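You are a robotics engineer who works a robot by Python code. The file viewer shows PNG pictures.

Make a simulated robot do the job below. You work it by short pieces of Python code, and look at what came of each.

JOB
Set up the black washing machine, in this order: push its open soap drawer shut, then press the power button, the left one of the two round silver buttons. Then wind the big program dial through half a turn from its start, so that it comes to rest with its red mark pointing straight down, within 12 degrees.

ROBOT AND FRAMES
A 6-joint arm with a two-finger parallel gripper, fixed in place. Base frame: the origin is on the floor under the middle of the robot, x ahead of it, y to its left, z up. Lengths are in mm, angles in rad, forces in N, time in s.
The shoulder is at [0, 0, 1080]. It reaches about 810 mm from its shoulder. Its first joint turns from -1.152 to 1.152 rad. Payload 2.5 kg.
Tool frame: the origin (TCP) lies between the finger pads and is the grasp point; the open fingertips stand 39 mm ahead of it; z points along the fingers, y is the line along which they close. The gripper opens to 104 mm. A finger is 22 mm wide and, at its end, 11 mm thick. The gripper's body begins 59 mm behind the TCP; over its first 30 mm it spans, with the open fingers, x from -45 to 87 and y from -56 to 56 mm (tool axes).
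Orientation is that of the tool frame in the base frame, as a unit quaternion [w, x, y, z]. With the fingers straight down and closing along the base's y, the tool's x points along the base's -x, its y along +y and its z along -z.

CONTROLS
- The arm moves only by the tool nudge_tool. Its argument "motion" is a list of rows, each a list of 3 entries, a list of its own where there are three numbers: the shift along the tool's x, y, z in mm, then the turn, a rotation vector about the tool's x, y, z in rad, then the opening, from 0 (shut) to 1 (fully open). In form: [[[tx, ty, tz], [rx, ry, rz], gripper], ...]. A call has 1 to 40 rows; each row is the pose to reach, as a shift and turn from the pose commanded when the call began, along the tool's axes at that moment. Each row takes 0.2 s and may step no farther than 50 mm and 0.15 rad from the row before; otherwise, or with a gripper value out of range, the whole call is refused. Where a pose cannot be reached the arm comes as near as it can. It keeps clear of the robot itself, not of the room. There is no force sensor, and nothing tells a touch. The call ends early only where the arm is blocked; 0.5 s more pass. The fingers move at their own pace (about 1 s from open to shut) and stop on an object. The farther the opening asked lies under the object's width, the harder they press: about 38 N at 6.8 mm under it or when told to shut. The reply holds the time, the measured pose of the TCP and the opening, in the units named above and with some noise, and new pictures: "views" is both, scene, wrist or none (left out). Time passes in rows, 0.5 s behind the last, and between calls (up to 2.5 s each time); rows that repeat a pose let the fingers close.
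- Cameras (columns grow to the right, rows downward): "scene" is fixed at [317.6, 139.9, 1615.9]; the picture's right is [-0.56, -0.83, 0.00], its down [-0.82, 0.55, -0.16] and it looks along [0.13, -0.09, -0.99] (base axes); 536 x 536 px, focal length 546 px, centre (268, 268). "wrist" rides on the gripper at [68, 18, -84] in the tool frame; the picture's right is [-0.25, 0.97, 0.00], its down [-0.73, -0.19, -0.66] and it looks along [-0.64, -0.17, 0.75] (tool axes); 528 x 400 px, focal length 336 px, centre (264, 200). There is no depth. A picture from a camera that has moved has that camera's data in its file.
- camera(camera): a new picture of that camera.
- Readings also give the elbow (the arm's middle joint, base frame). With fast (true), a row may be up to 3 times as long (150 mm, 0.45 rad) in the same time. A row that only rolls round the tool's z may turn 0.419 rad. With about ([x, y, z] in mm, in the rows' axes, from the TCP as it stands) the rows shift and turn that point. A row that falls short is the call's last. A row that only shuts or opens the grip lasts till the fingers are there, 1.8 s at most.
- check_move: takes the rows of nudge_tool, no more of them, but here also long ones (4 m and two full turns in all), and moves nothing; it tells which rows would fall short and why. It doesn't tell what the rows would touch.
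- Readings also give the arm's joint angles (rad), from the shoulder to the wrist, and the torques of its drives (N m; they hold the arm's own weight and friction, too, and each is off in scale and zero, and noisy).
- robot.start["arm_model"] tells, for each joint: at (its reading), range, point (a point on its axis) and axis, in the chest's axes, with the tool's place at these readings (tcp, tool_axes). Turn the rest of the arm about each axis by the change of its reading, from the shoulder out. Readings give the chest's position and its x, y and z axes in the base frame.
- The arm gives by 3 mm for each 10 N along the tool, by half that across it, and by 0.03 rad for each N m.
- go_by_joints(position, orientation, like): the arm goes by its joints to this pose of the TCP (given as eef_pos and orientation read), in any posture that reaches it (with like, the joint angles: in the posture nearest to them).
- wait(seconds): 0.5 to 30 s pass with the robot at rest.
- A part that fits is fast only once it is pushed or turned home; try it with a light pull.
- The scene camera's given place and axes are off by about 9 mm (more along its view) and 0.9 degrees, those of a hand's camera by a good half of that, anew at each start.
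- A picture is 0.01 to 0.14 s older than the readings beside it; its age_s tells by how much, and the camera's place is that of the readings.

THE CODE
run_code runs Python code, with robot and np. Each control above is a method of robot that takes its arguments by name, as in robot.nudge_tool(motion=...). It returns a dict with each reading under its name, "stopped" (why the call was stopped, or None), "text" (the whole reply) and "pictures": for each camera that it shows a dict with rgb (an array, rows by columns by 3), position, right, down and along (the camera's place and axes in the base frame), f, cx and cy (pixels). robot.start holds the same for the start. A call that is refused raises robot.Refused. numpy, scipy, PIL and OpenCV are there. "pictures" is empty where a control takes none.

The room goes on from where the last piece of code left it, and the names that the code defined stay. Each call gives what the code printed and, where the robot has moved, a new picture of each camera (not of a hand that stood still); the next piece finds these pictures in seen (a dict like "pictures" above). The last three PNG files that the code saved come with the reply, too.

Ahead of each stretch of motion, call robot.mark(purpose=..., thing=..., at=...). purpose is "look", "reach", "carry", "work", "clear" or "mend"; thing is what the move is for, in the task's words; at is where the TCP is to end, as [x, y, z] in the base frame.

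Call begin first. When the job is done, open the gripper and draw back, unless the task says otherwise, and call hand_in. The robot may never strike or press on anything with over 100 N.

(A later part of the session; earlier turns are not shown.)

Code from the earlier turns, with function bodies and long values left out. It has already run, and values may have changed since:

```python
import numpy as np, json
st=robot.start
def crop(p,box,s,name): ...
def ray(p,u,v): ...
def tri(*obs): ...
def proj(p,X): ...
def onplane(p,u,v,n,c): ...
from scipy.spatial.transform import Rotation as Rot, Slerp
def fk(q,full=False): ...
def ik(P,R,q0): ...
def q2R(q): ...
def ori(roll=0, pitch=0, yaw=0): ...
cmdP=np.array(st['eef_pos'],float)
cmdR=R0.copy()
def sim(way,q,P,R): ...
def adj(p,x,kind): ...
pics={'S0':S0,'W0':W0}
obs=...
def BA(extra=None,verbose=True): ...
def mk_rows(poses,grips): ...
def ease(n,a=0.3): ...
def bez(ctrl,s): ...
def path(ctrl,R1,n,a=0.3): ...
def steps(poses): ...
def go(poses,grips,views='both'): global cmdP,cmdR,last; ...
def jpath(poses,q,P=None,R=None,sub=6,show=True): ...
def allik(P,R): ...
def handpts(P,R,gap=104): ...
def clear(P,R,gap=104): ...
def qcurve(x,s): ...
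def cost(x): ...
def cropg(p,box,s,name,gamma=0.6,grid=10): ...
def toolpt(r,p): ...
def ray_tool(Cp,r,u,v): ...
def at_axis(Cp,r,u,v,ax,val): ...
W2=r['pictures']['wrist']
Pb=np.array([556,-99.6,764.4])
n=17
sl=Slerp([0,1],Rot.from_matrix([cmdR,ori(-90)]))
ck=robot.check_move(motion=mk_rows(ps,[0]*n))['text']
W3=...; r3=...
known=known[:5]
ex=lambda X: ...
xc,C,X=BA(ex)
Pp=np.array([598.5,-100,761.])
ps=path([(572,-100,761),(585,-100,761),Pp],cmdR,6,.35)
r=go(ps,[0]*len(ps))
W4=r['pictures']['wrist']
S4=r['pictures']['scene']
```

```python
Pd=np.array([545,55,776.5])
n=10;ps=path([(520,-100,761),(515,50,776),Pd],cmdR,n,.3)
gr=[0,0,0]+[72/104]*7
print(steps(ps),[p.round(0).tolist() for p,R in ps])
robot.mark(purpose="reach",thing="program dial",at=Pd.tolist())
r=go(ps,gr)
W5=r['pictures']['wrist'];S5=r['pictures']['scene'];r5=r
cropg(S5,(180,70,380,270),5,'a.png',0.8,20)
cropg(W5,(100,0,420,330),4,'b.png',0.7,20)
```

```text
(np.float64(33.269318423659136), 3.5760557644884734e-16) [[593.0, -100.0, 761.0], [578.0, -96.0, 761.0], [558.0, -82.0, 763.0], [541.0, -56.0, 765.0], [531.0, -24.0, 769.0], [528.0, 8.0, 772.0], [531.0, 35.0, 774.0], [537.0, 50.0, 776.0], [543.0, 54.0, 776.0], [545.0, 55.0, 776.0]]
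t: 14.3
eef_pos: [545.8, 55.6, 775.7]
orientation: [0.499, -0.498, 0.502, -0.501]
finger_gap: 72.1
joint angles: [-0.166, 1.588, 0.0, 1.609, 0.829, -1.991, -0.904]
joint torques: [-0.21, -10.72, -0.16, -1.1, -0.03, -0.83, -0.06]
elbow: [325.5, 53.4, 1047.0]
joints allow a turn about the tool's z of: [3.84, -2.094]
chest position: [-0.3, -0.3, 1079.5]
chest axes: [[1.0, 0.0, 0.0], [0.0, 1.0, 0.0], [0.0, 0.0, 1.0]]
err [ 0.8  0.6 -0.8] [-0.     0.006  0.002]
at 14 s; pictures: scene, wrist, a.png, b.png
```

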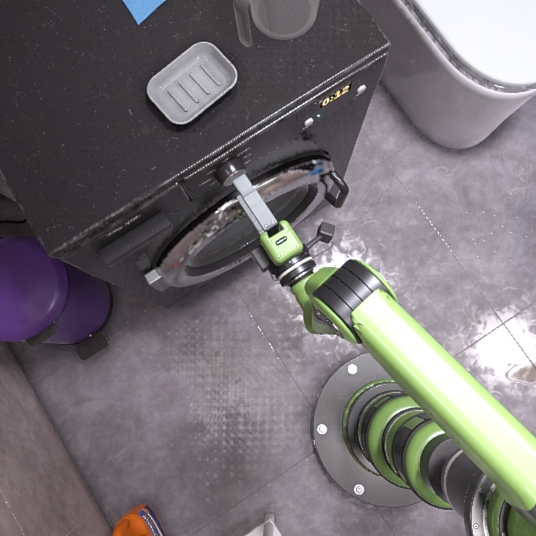

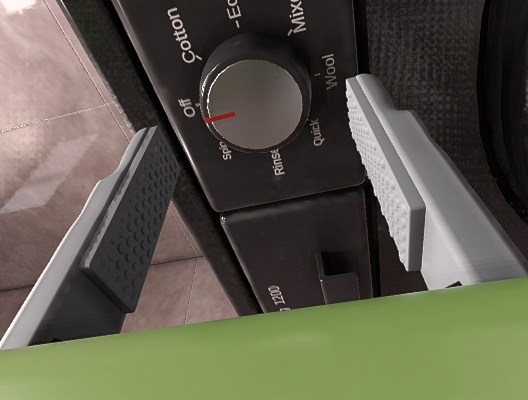

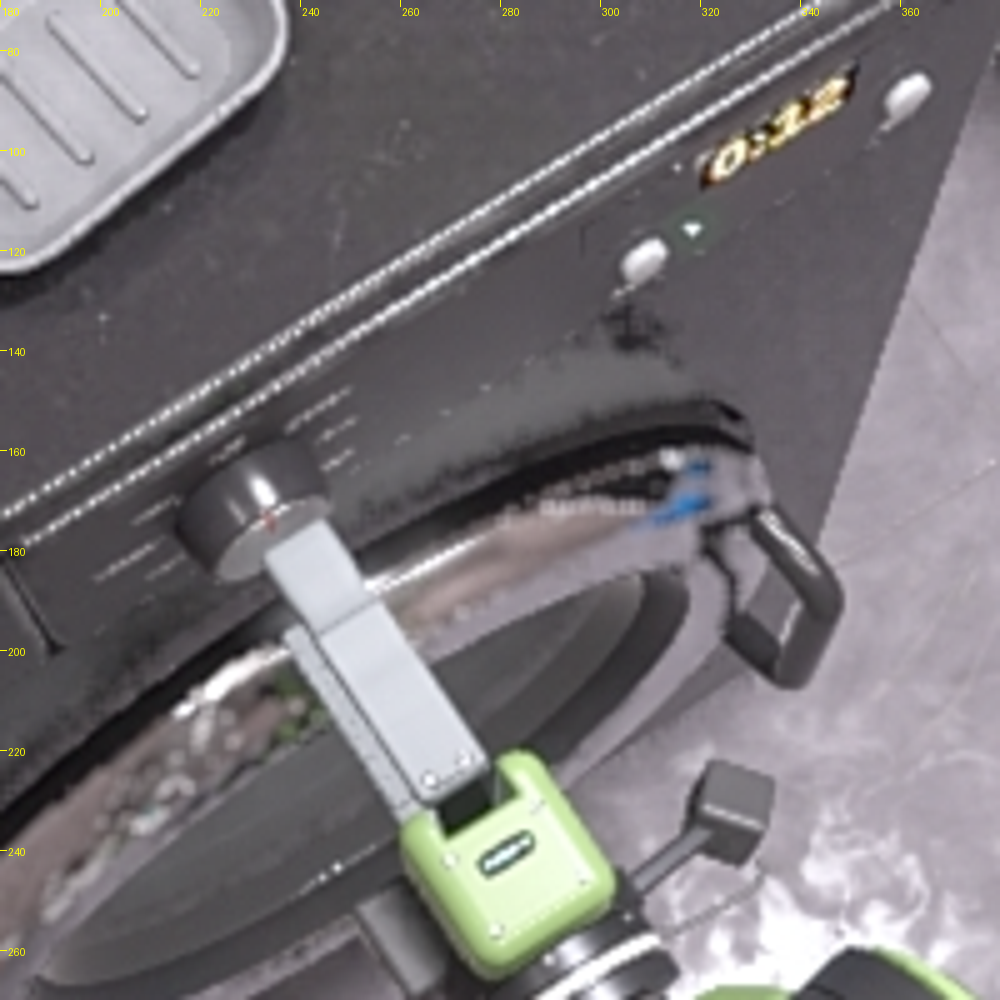

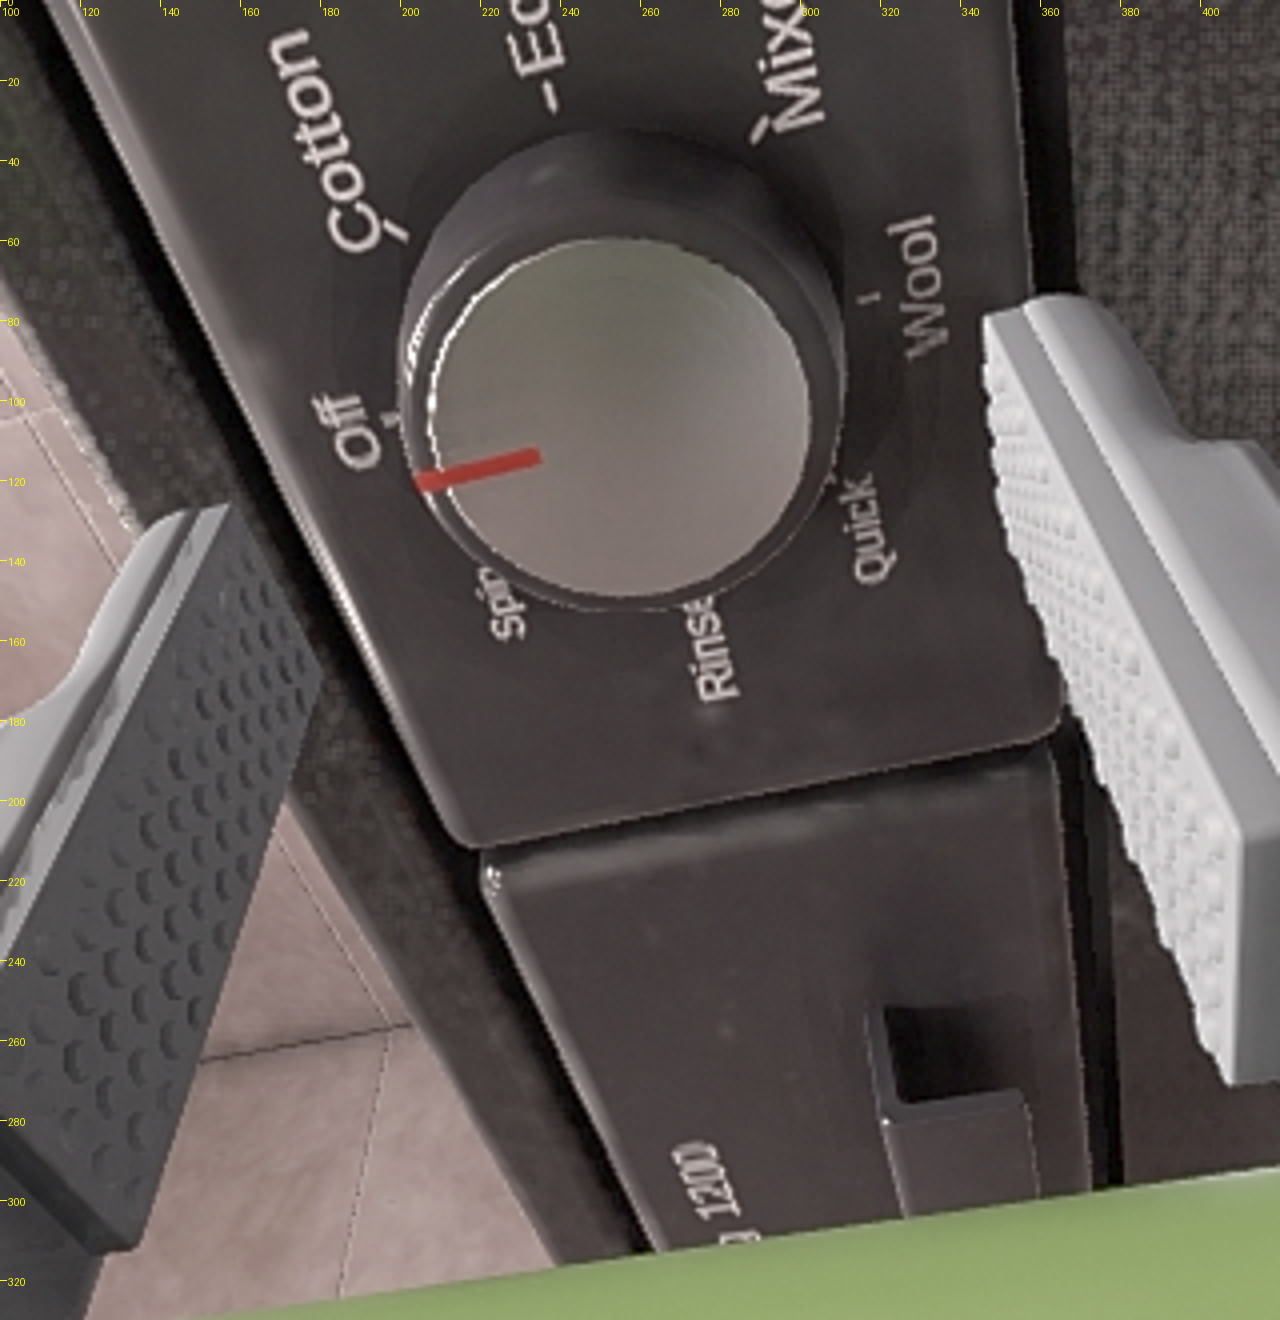

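```python
pics['W5']=W5;pics['W4']=W4
obs['mIn'].append(('W5',235,113.7));obs['mOut'].append(('W5',204,120.7));obs['offT'].append(('W5',197.5,104.5));obs['woolT'].append(('W5',317,74.3))
obs['dispA'].append(('W4',174,108.5));obs['dispC'].append(('W4',112.5,123.5))
xc,C,X=BA(ex)
def circ(pts):
    P=np.array(pts)[:,1:];A=np.c_[2*P,np.ones(len(P))];s=np.linalg.lstsq(A,(P**2).sum(1),rcond=None)[0];r=np.sqrt(s[2]+s[0]**2+s[1]**2)
    return s[:2],r,(np.linalg.norm(P-s[:2],axis=1)-r).round(1)
face=[(253,59),(280,68),(298,88),(302.3,105),(295,130),(275,146),(255,149),(230,142),(213,123),(207.5,100),(214,80),(231,65.5)]
xf=X['mIn'][0]+.3
print('face',xf,circ([onplane(C['W5'],u,v,[1,0,0],xf) for u,v in face]))
rim=[(311,95),(306,122),(290,141),(257,153),(228,146),(208,127),(202,98),(206,78),(218,64)]
print('rim',circ([onplane(C['W5'],u,v,[1,0,0],xf+1.5) for u,v in rim]))
base=[(252,32),(228,38),(210,55),(280,38),(300,55),(309,73)]
print('base',circ([onplane(C['W5'],u,v,[1,0,0],X['offT'][0]) for u,v in base]))
for uv,y in (((157.5,125.5),-36),((180.5,167),-36),((346,78.5),36),((410.5,209),36),((407,270),36),((134,312),-36)):
    print(uv,at_axis(C['W5'],r5,*uv,1,y),at_axis(C['W5'],r5,*uv,0,11))
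for uv,y in (((126,128.5),-52),((149.5,168),-52),((388,64),52),((478,173),52),((468,240),52)):
    print(uv,at_axis(C['W0'],st,*uv,1,y))
print('shut',at_axis(C['W3'],r3,246,120,1,0),at_axis(C['W3'],r3,246,120,0,11))
print('scene tip',at_axis(C['S0'],r5,239,177.3,1,-45))
d=X['mOut']-X['mIn'];print('mark angle',np.degrees(np.arctan2(-d[1],d[2])))
```

```text
cost 20.344656719156035 [-1.597  8.891  5.511  0.006 -0.032 -0.011] [ 2.307  3.793  1.089  0.002  0.    -0.   ]
power [ 612.7 -100.2  760.7] [1.5 0.9 0.8] [[0.0, 0.3], [0.2, -0.0], [-0.1, -0.1]]
start [ 614.4 -205.5  760.7] [2.  1.8 1.1] [[0.4, -0.1], [0.4, -0.0]]
dial [595.5  55.6 776.9] [1.6 1.2 1.2] [[-0.1, -0.1], [0.6, 0.3], [-0.5, -0.0]]
cR [ 620.5 -247.1  846.6] [3.9 3.3 4.5] [[0.1, -0.0], [0.1, -0.0]]
lipR [472.1 180.2 767.1] [1.3 0.8 0.8] [[-0.5, -0.0], [-0.4, 0.1], [0.6, 0.4]]
panLB [620.1 128.8 726. ] [3.5 1.8 5.4] [[0.0, -0.1], [0.0, -0.0]]
dispA [ 614.4 -120.3  785.8] [1.4 0.8 0.9] [[-0.4, 1.3], [0.3, -0.2], [-2.9, 0.6], [1.3, -0.8]]
dispB [ 615.7 -180.7  786.1] [2.2 1.8 1.3] [[0.0, -1.2], [0.3, -1.4]]
mIn [595.3  55.2 786.5] [1.4 0.8 0.7] [[0.6, 0.8], [-0.6, 0.0], [0.1, 0.1]]
mOut [595.5  54.9 801. ] [1.2 0.8 0.7] [[0.0, 0.1], [0.0, 0.3], [-0.4, 0.8], [0.0, -0.2]]
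offT [615.8  55.1 807.3] [1.1 0.8 0.8] [[0.6, 0.9], [-0.1, 0.1], [0.3, -0.1]]
dTR [499.5 135.3 822.8] [1.8 1.3 0.9] [[0.5, 0.1], [1.0, -0.4]]
dTL [497.5 342.8 824.1] [2.2 1.2 1. ] [[-0.2, -0.3], [-0.2, 0.6]]
dBR [500.  136.  731.5] [1.9 1.3 0.9] [[-0.4, 0.1], [-1.1, 0.3]]
txt8 [495.1 264.8 807. ] [2.3 0.9 0.9] [[0.1, -0.0], [0.1, -0.1]]
dispC [ 613.3 -120.6  808.6] [1.5 0.8 1.1] [[-0.7, -0.1], [-2.3, 0.2], [1.7, -0.1]]
woolT [615.9  55.1 747.4] [1.1 0.8 0.8] [[-0.4, -0.2], [-2.0, 0.5], [0.8, -0.2]]
panTL [619.6 125.4 825.1] [1.2 1.1 0.8] [[0.4, 0.1], [-0.4, -0.7], [0.7, -0.2]]
[[-0.3, -1.8], [3.9, 2.7], [3.1, 0.6], [-0.9, 2.5], [-2.1, -0.8]]
face 595.5845477457275 (array([ 55.163, 777.393]), np.float64(20.65217110981089), array([ 0.4, -0.3, -0.3, -0.1,  0.2,  0.3, -0.1, -0. , -0.4,  0. ,  0.2,
        0. ]))
rim (array([ 55.102, 777.053]), np.float64(23.915513726817437), array([ 0.5, -0.1, -0.5,  0. ,  0.3,  0.3, -0.4,  0.2, -0.2]))
base (array([ 55.744, 777.727]), np.float64(26.4374928617968), array([-0. ,  0.2, -0.1, -0. , -0.1,  0.1]))
(157.5, 125.5) [ 13.035 -36.     27.664] [ 11.    -38.21   32.282]
(180.5, 167) [ -7.736 -36.     28.885] [ 11.    -21.594  -1.548]
(346, 78.5) [ 9.784 36.    35.662] [11.    35.608 32.888]
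(410.5, 209) [ 11.045  36.    -36.417] [ 11.     36.015 -36.374]
(407, 270) [-10.845  36.    -35.656] [ 11.     30.912 -50.667]
(134, 312) [ -7.736 -36.    -38.27 ] [ 11.    -21.594 -51.018]
(126, 128.5) [ 12.362 -52.     37.158]
(149.5, 168) [ -8.146 -52.     37.261]
(388, 64) [12.411 52.    36.224]
(478, 173) [ 13.198  52.    -30.069]
(468, 240) [ -6.382  52.    -31.329]
shut [ 7.212  0.    24.273] [11.     1.463 16.556]
scene tip [  1.723 -45.     31.952]
mark angle 1.1957001655530546
at 14 s; pictures: none, as the robot has not moved
```

```python
Pg=np.array([581,55.2,777.3])
ps=path([Pg],cmdR,5,.35);gr=[72/104,68/104,64/104,62/104,62/104]
ps+=[(Pg,cmdR)];gr+=[42/104]
robot.mark(purpose="reach",thing="program dial",at=Pg.tolist())
r=go(ps,gr)
W6=r['pictures']['wrist'];S6=r['pictures']['scene'];r6=r
cropg(S6,(180,120,300,240),7,'a.png',0.8,20)
cropg(W6,(100,0,420,330),3,'b.png',0.7,20)
```

```text
t: 16.2
eef_pos: [580.2, 54.6, 776.0]
orientation: [-0.499, 0.499, -0.5, 0.502]
finger_gap: 51.4
joint angles: [-0.148, 1.599, 0.0, 1.466, 0.719, -1.81, -1.018]
joint torques: [0.34, -11.31, -0.14, -1.16, 0.02, -0.93, -0.02]
elbow: [325.5, 50.2, 1043.3]
joints allow a turn about the tool's z of: [4.014, -1.92]
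chest position: [-0.3, -0.3, 1079.5]
chest axes: [[1.0, 0.0, 0.0], [0.0, 1.0, 0.0], [0.0, 0.0, 1.0]]
err [-0.8 -0.6 -1.3] [ 0.002  0.004 -0.002]
at 16 s; pictures: scene, wrist, a.png, b.png
```

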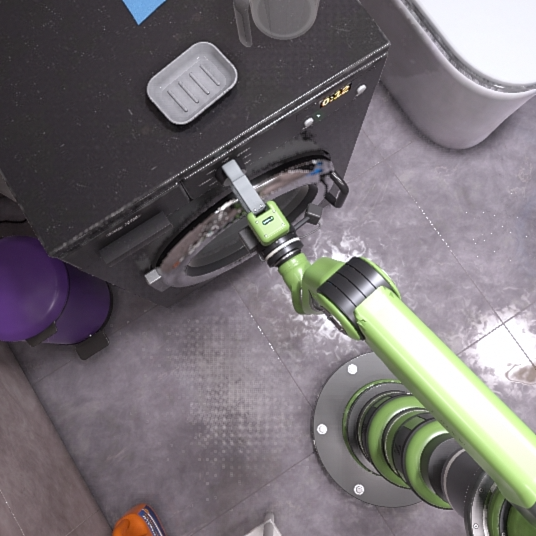

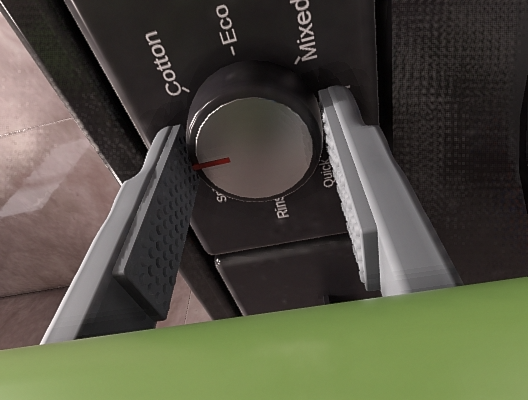

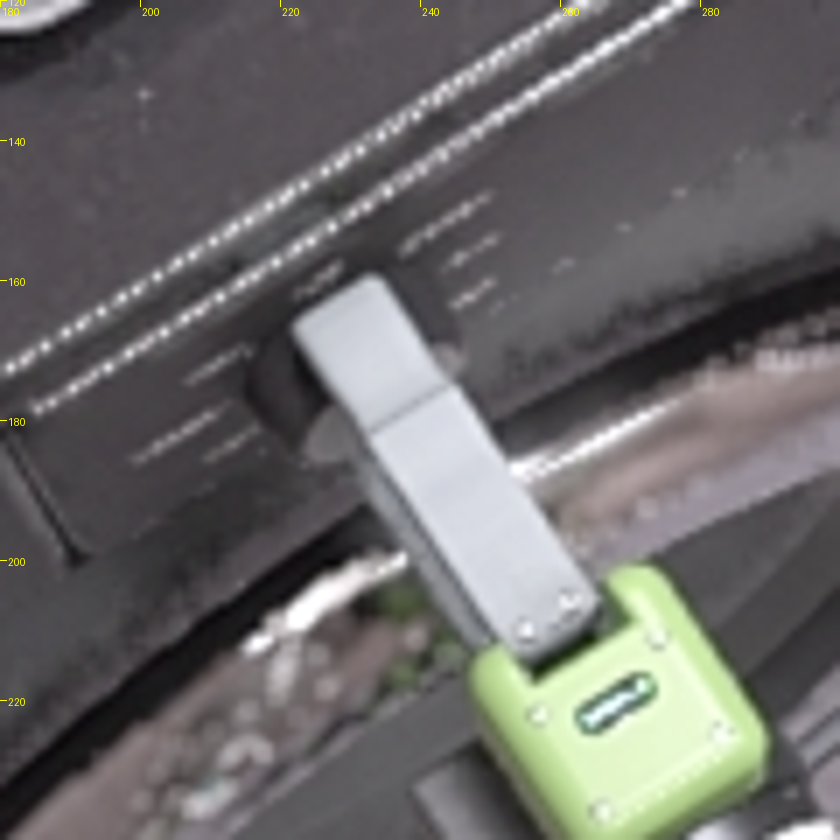

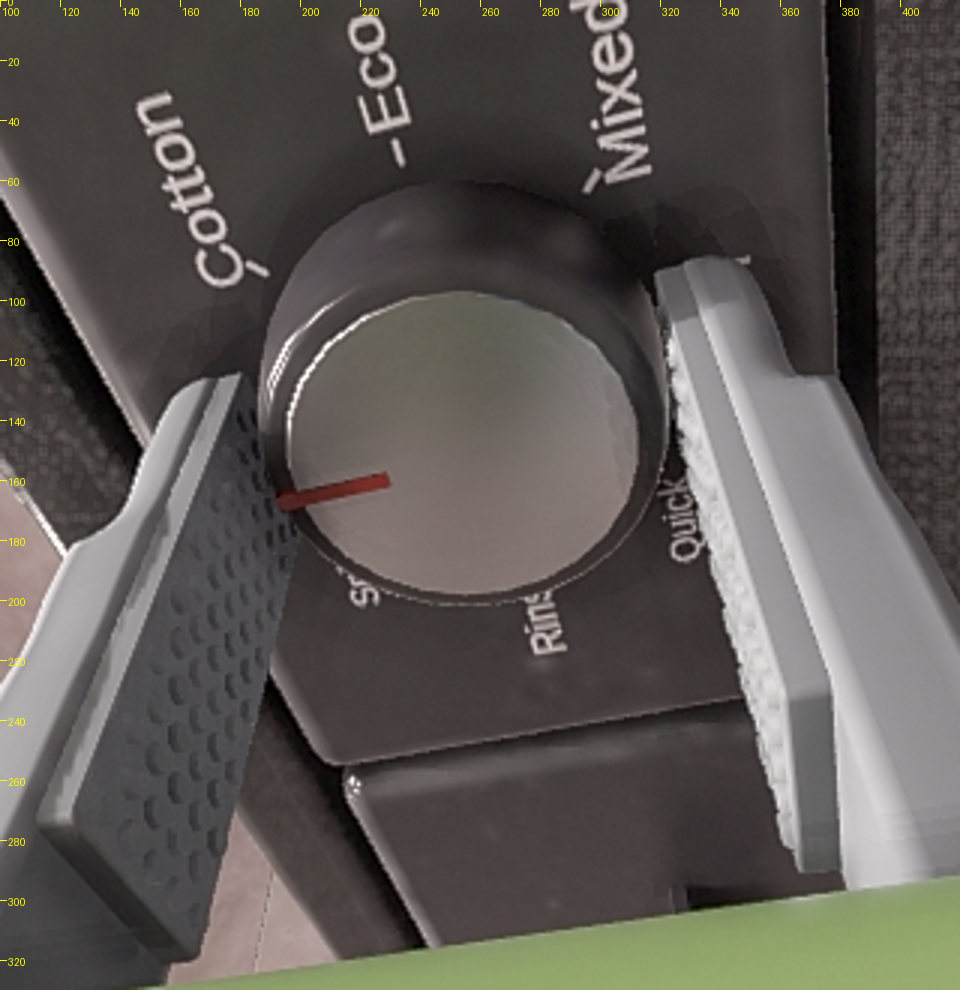

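```python
th=ease(15,.25)*np.pi
rows=[[[0,0,0],[0,0,float(t)],42/104] for t in th]
print(np.diff(np.r_[0,th]).max())
robot.mark(purpose="work",thing="program dial",at=Pg.tolist())
r=robot.nudge_tool(motion=rows,views='both');print(r['text'])
cmdR=cmdR@Rot.from_rotvec([0,0,np.pi]).as_matrix()
print('err',np.array(r['eef_pos'])-cmdP,Rot.from_matrix(cmdR.T@q2R(r['orientation'])).as_rotvec())
W7=r['pictures']['wrist'];S7=r['pictures']['scene'];r7=r
cropg(W7,(100,0,420,330),3,'b.png',0.7,20)
def mark_angle(W,xf=595.5):
    a=np.asarray(W['rgb']).astype(float);m=(a[...,0]>1.7*a[...,1])&(a[...,0]>1.7*a[...,2])&(a[...,0]>70)
    import cv2
    n,l,s,c=cv2.connectedComponentsWithStats(m.astype(np.uint8));k=1+np.argmax(s[1:,4]);v,u=np.nonzero(l==k)
    Cw=adj(W,xc[6:12],'W');P=np.array([onplane(Cw,a+.5,b+.5,[1,0,0],xf) for a,b in zip(u,v)])[:,1:]
    c=P.mean(0);d=np.linalg.svd(P-c)[2][0];rad=c-[55.2,777.2];d*=np.sign(d@rad)
    return 'clockwise from up: by line %.1f, by place %.1f'%(np.degrees(np.arctan2(-d[0],d[1]))%360,np.degrees(np.arctan2(-rad[0],rad[1]))%360),len(P),c
for W in (W5,W6,W7): print(mark_angle(W))
```

```text
0.279252680319093
t: 19.5
eef_pos: [580.1, 54.2, 776.1]
orientation: [0.5, 0.501, 0.498, 0.5]
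finger_gap: 51.4
joint angles: [-0.148, 1.597, 0.0, 1.47, 0.719, -1.806, 2.126]
joint torques: [-0.82, -10.32, -0.19, -1.45, -0.08, -1.55, 0.1]
elbow: [324.9, 49.1, 1042.1]
joints allow a turn about the tool's z of: [0.873, -5.061]
chest position: [-0.2, -0.3, 1079.5]
chest axes: [[1.0, 0.0, -0.0001], [0.0, 1.0, 0.0], [0.0001, 0.0, 1.0]]
err [-0.9 -1.  -1.2] [-0.001 -0.003  0.003]
('clockwise from up: by line 0.4, by place 360.0', 163, array([ 55.212, 793.996]))
('clockwise from up: by line 0.0, by place 2.2', 55, array([ 54.747, 789.115]))
('clockwise from up: by line 179.4, by place 178.7', 182, array([ 54.785, 759.401]))
at 20 s; pictures: scene, wrist, b.png
```

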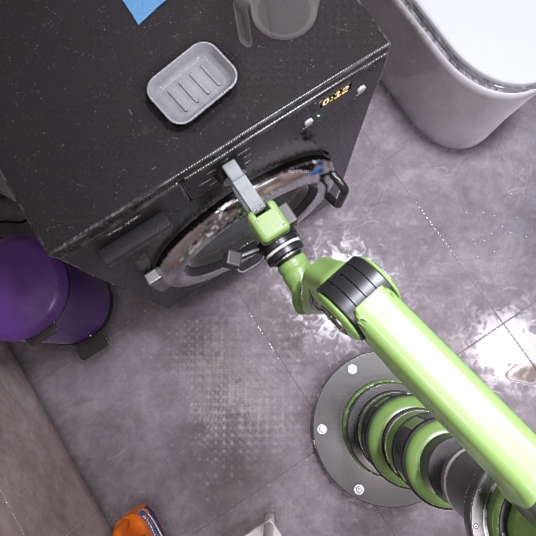

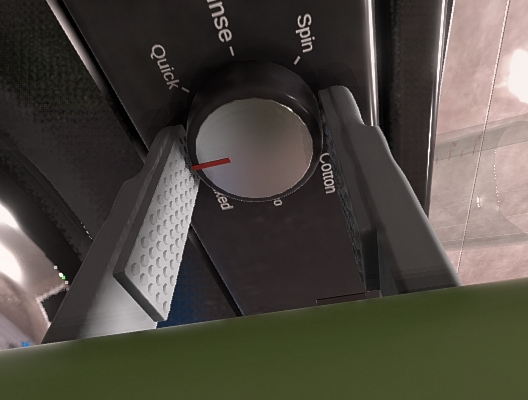

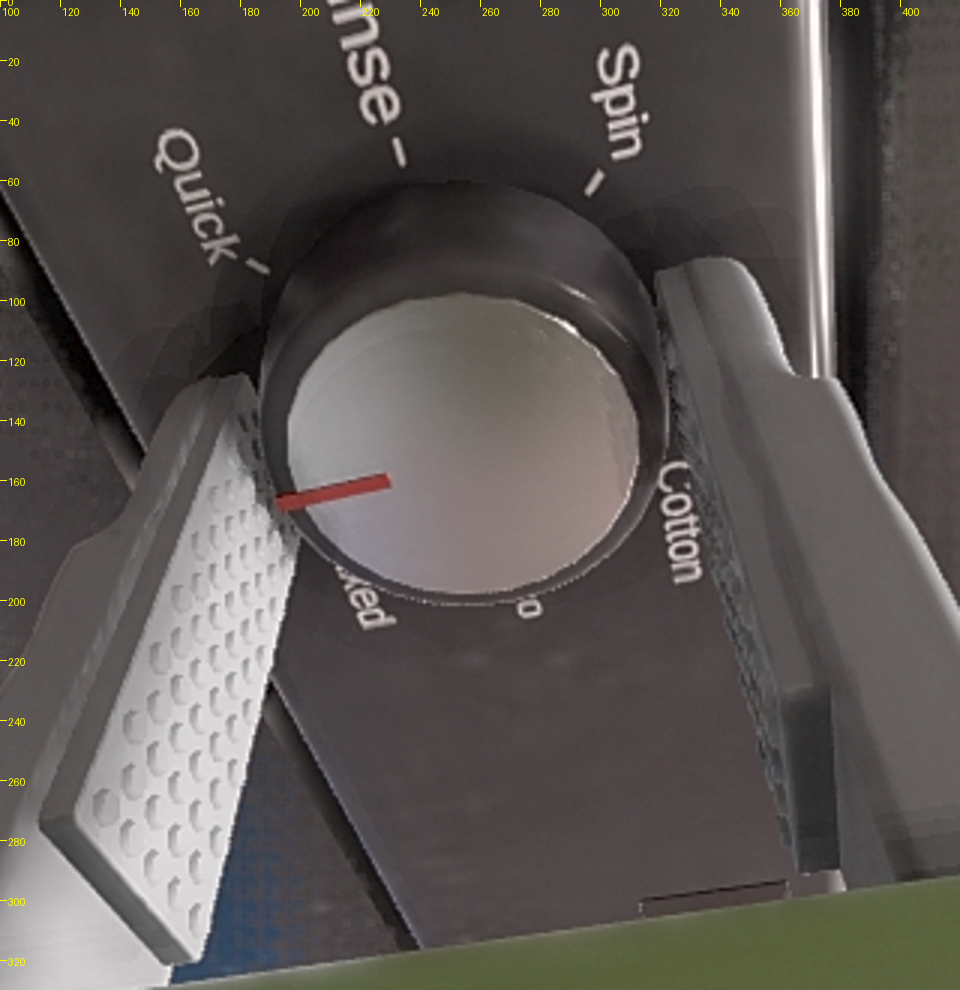

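```python
Pc=np.array([475,55.2,777.3])
ps=[(cmdP.copy(),cmdR)]+path([Pc],cmdR,7,.35)
gr=[62/104,62/104,64/104,.8,1,1,1,1]
robot.mark(purpose="clear",thing="program dial",at=Pc.tolist())
r=go(ps,gr)
W8=r['pictures']['wrist'];S8=r['pictures']['scene'];r8=r
print(mark_angle(W8))
cropg(S8,(40,20,400,320),3,'a.png',0.7,20)
cropg(W8,(0,0,528,400),2,'b.png',0.7,50)
```

```text
t: 21.7
eef_pos: [473.5, 55.9, 777.5]
orientation: [0.5, 0.5, 0.5, 0.499]
finger_gap: 103.7
joint angles: [-0.209, 1.602, 0.0, 1.852, 1.129, -2.396, 2.545]
joint torques: [0.03, -8.88, -0.18, -0.28, 0.16, -0.73, 0.12]
elbow: [320.4, 69.4, 1044.4]
joints allow a turn about the tool's z of: [0.349, -5.411]
chest position: [-0.3, -0.3, 1079.5]
chest axes: [[1.0, 0.0, 0.0], [0.0, 1.0, 0.0], [0.0, 0.0, 1.0]]
err [-1.5  0.7  0.2] [ 0.001 -0.001 -0.001]
('clockwise from up: by line 180.1, by place 175.0', 98, array([ 53.549, 758.231]))
at 22 s; pictures: scene, wrist, a.png, b.png
```

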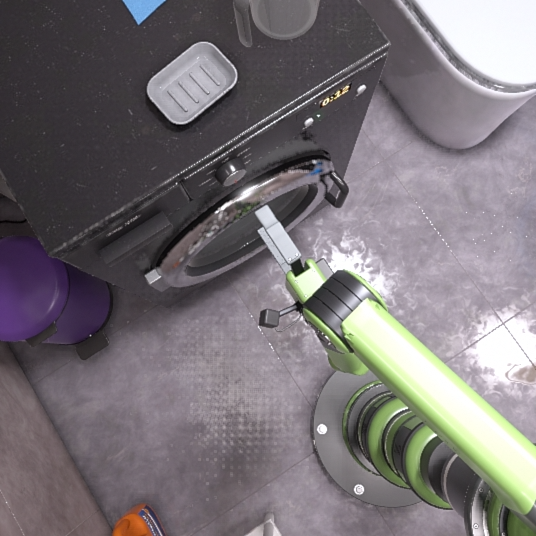

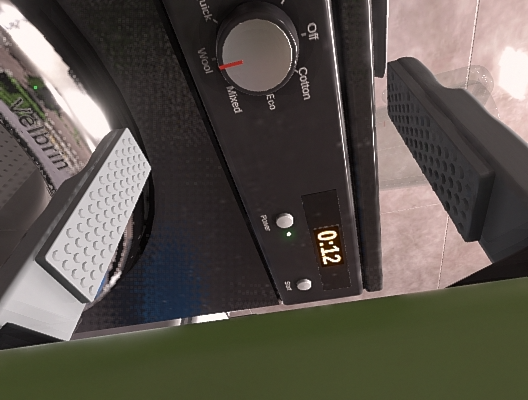

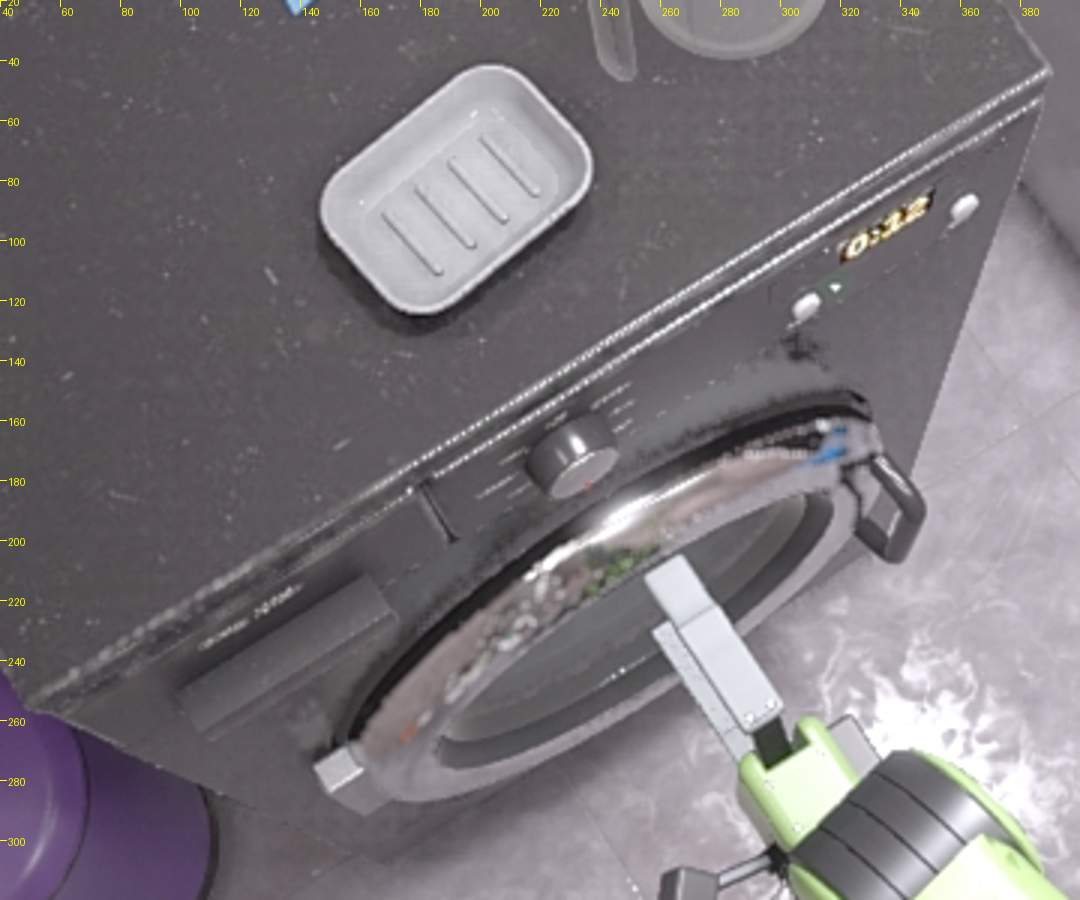

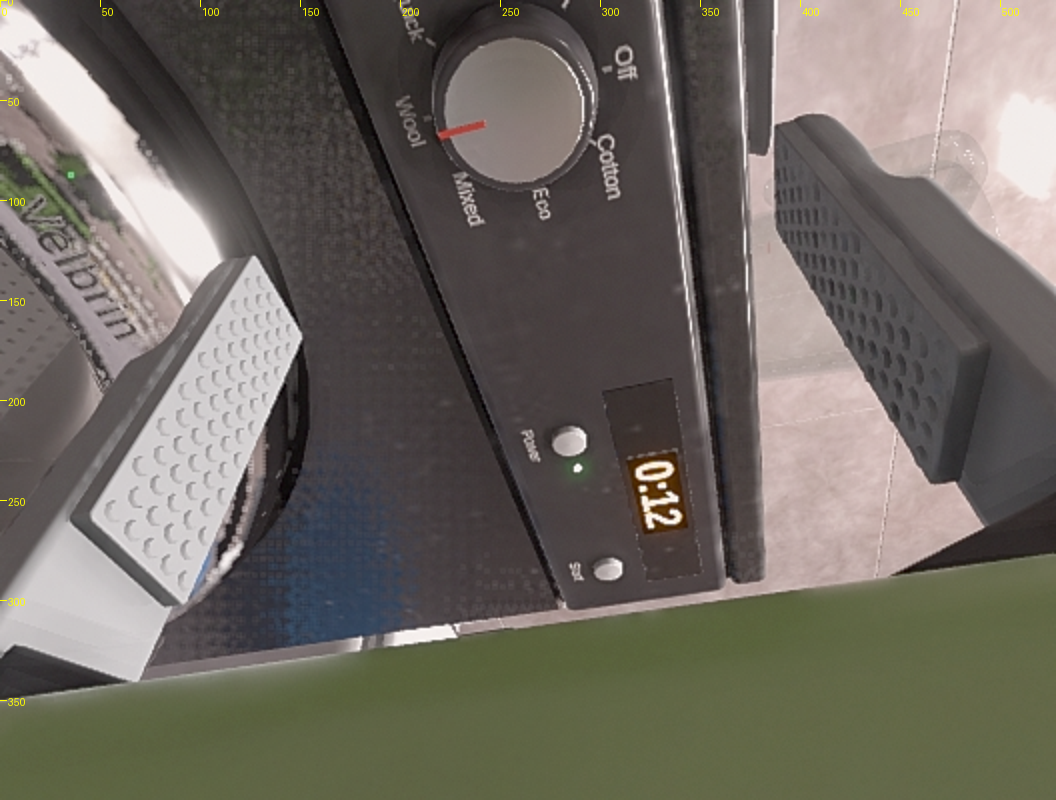

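Request:
hand_in()

```text
Handed in.
```

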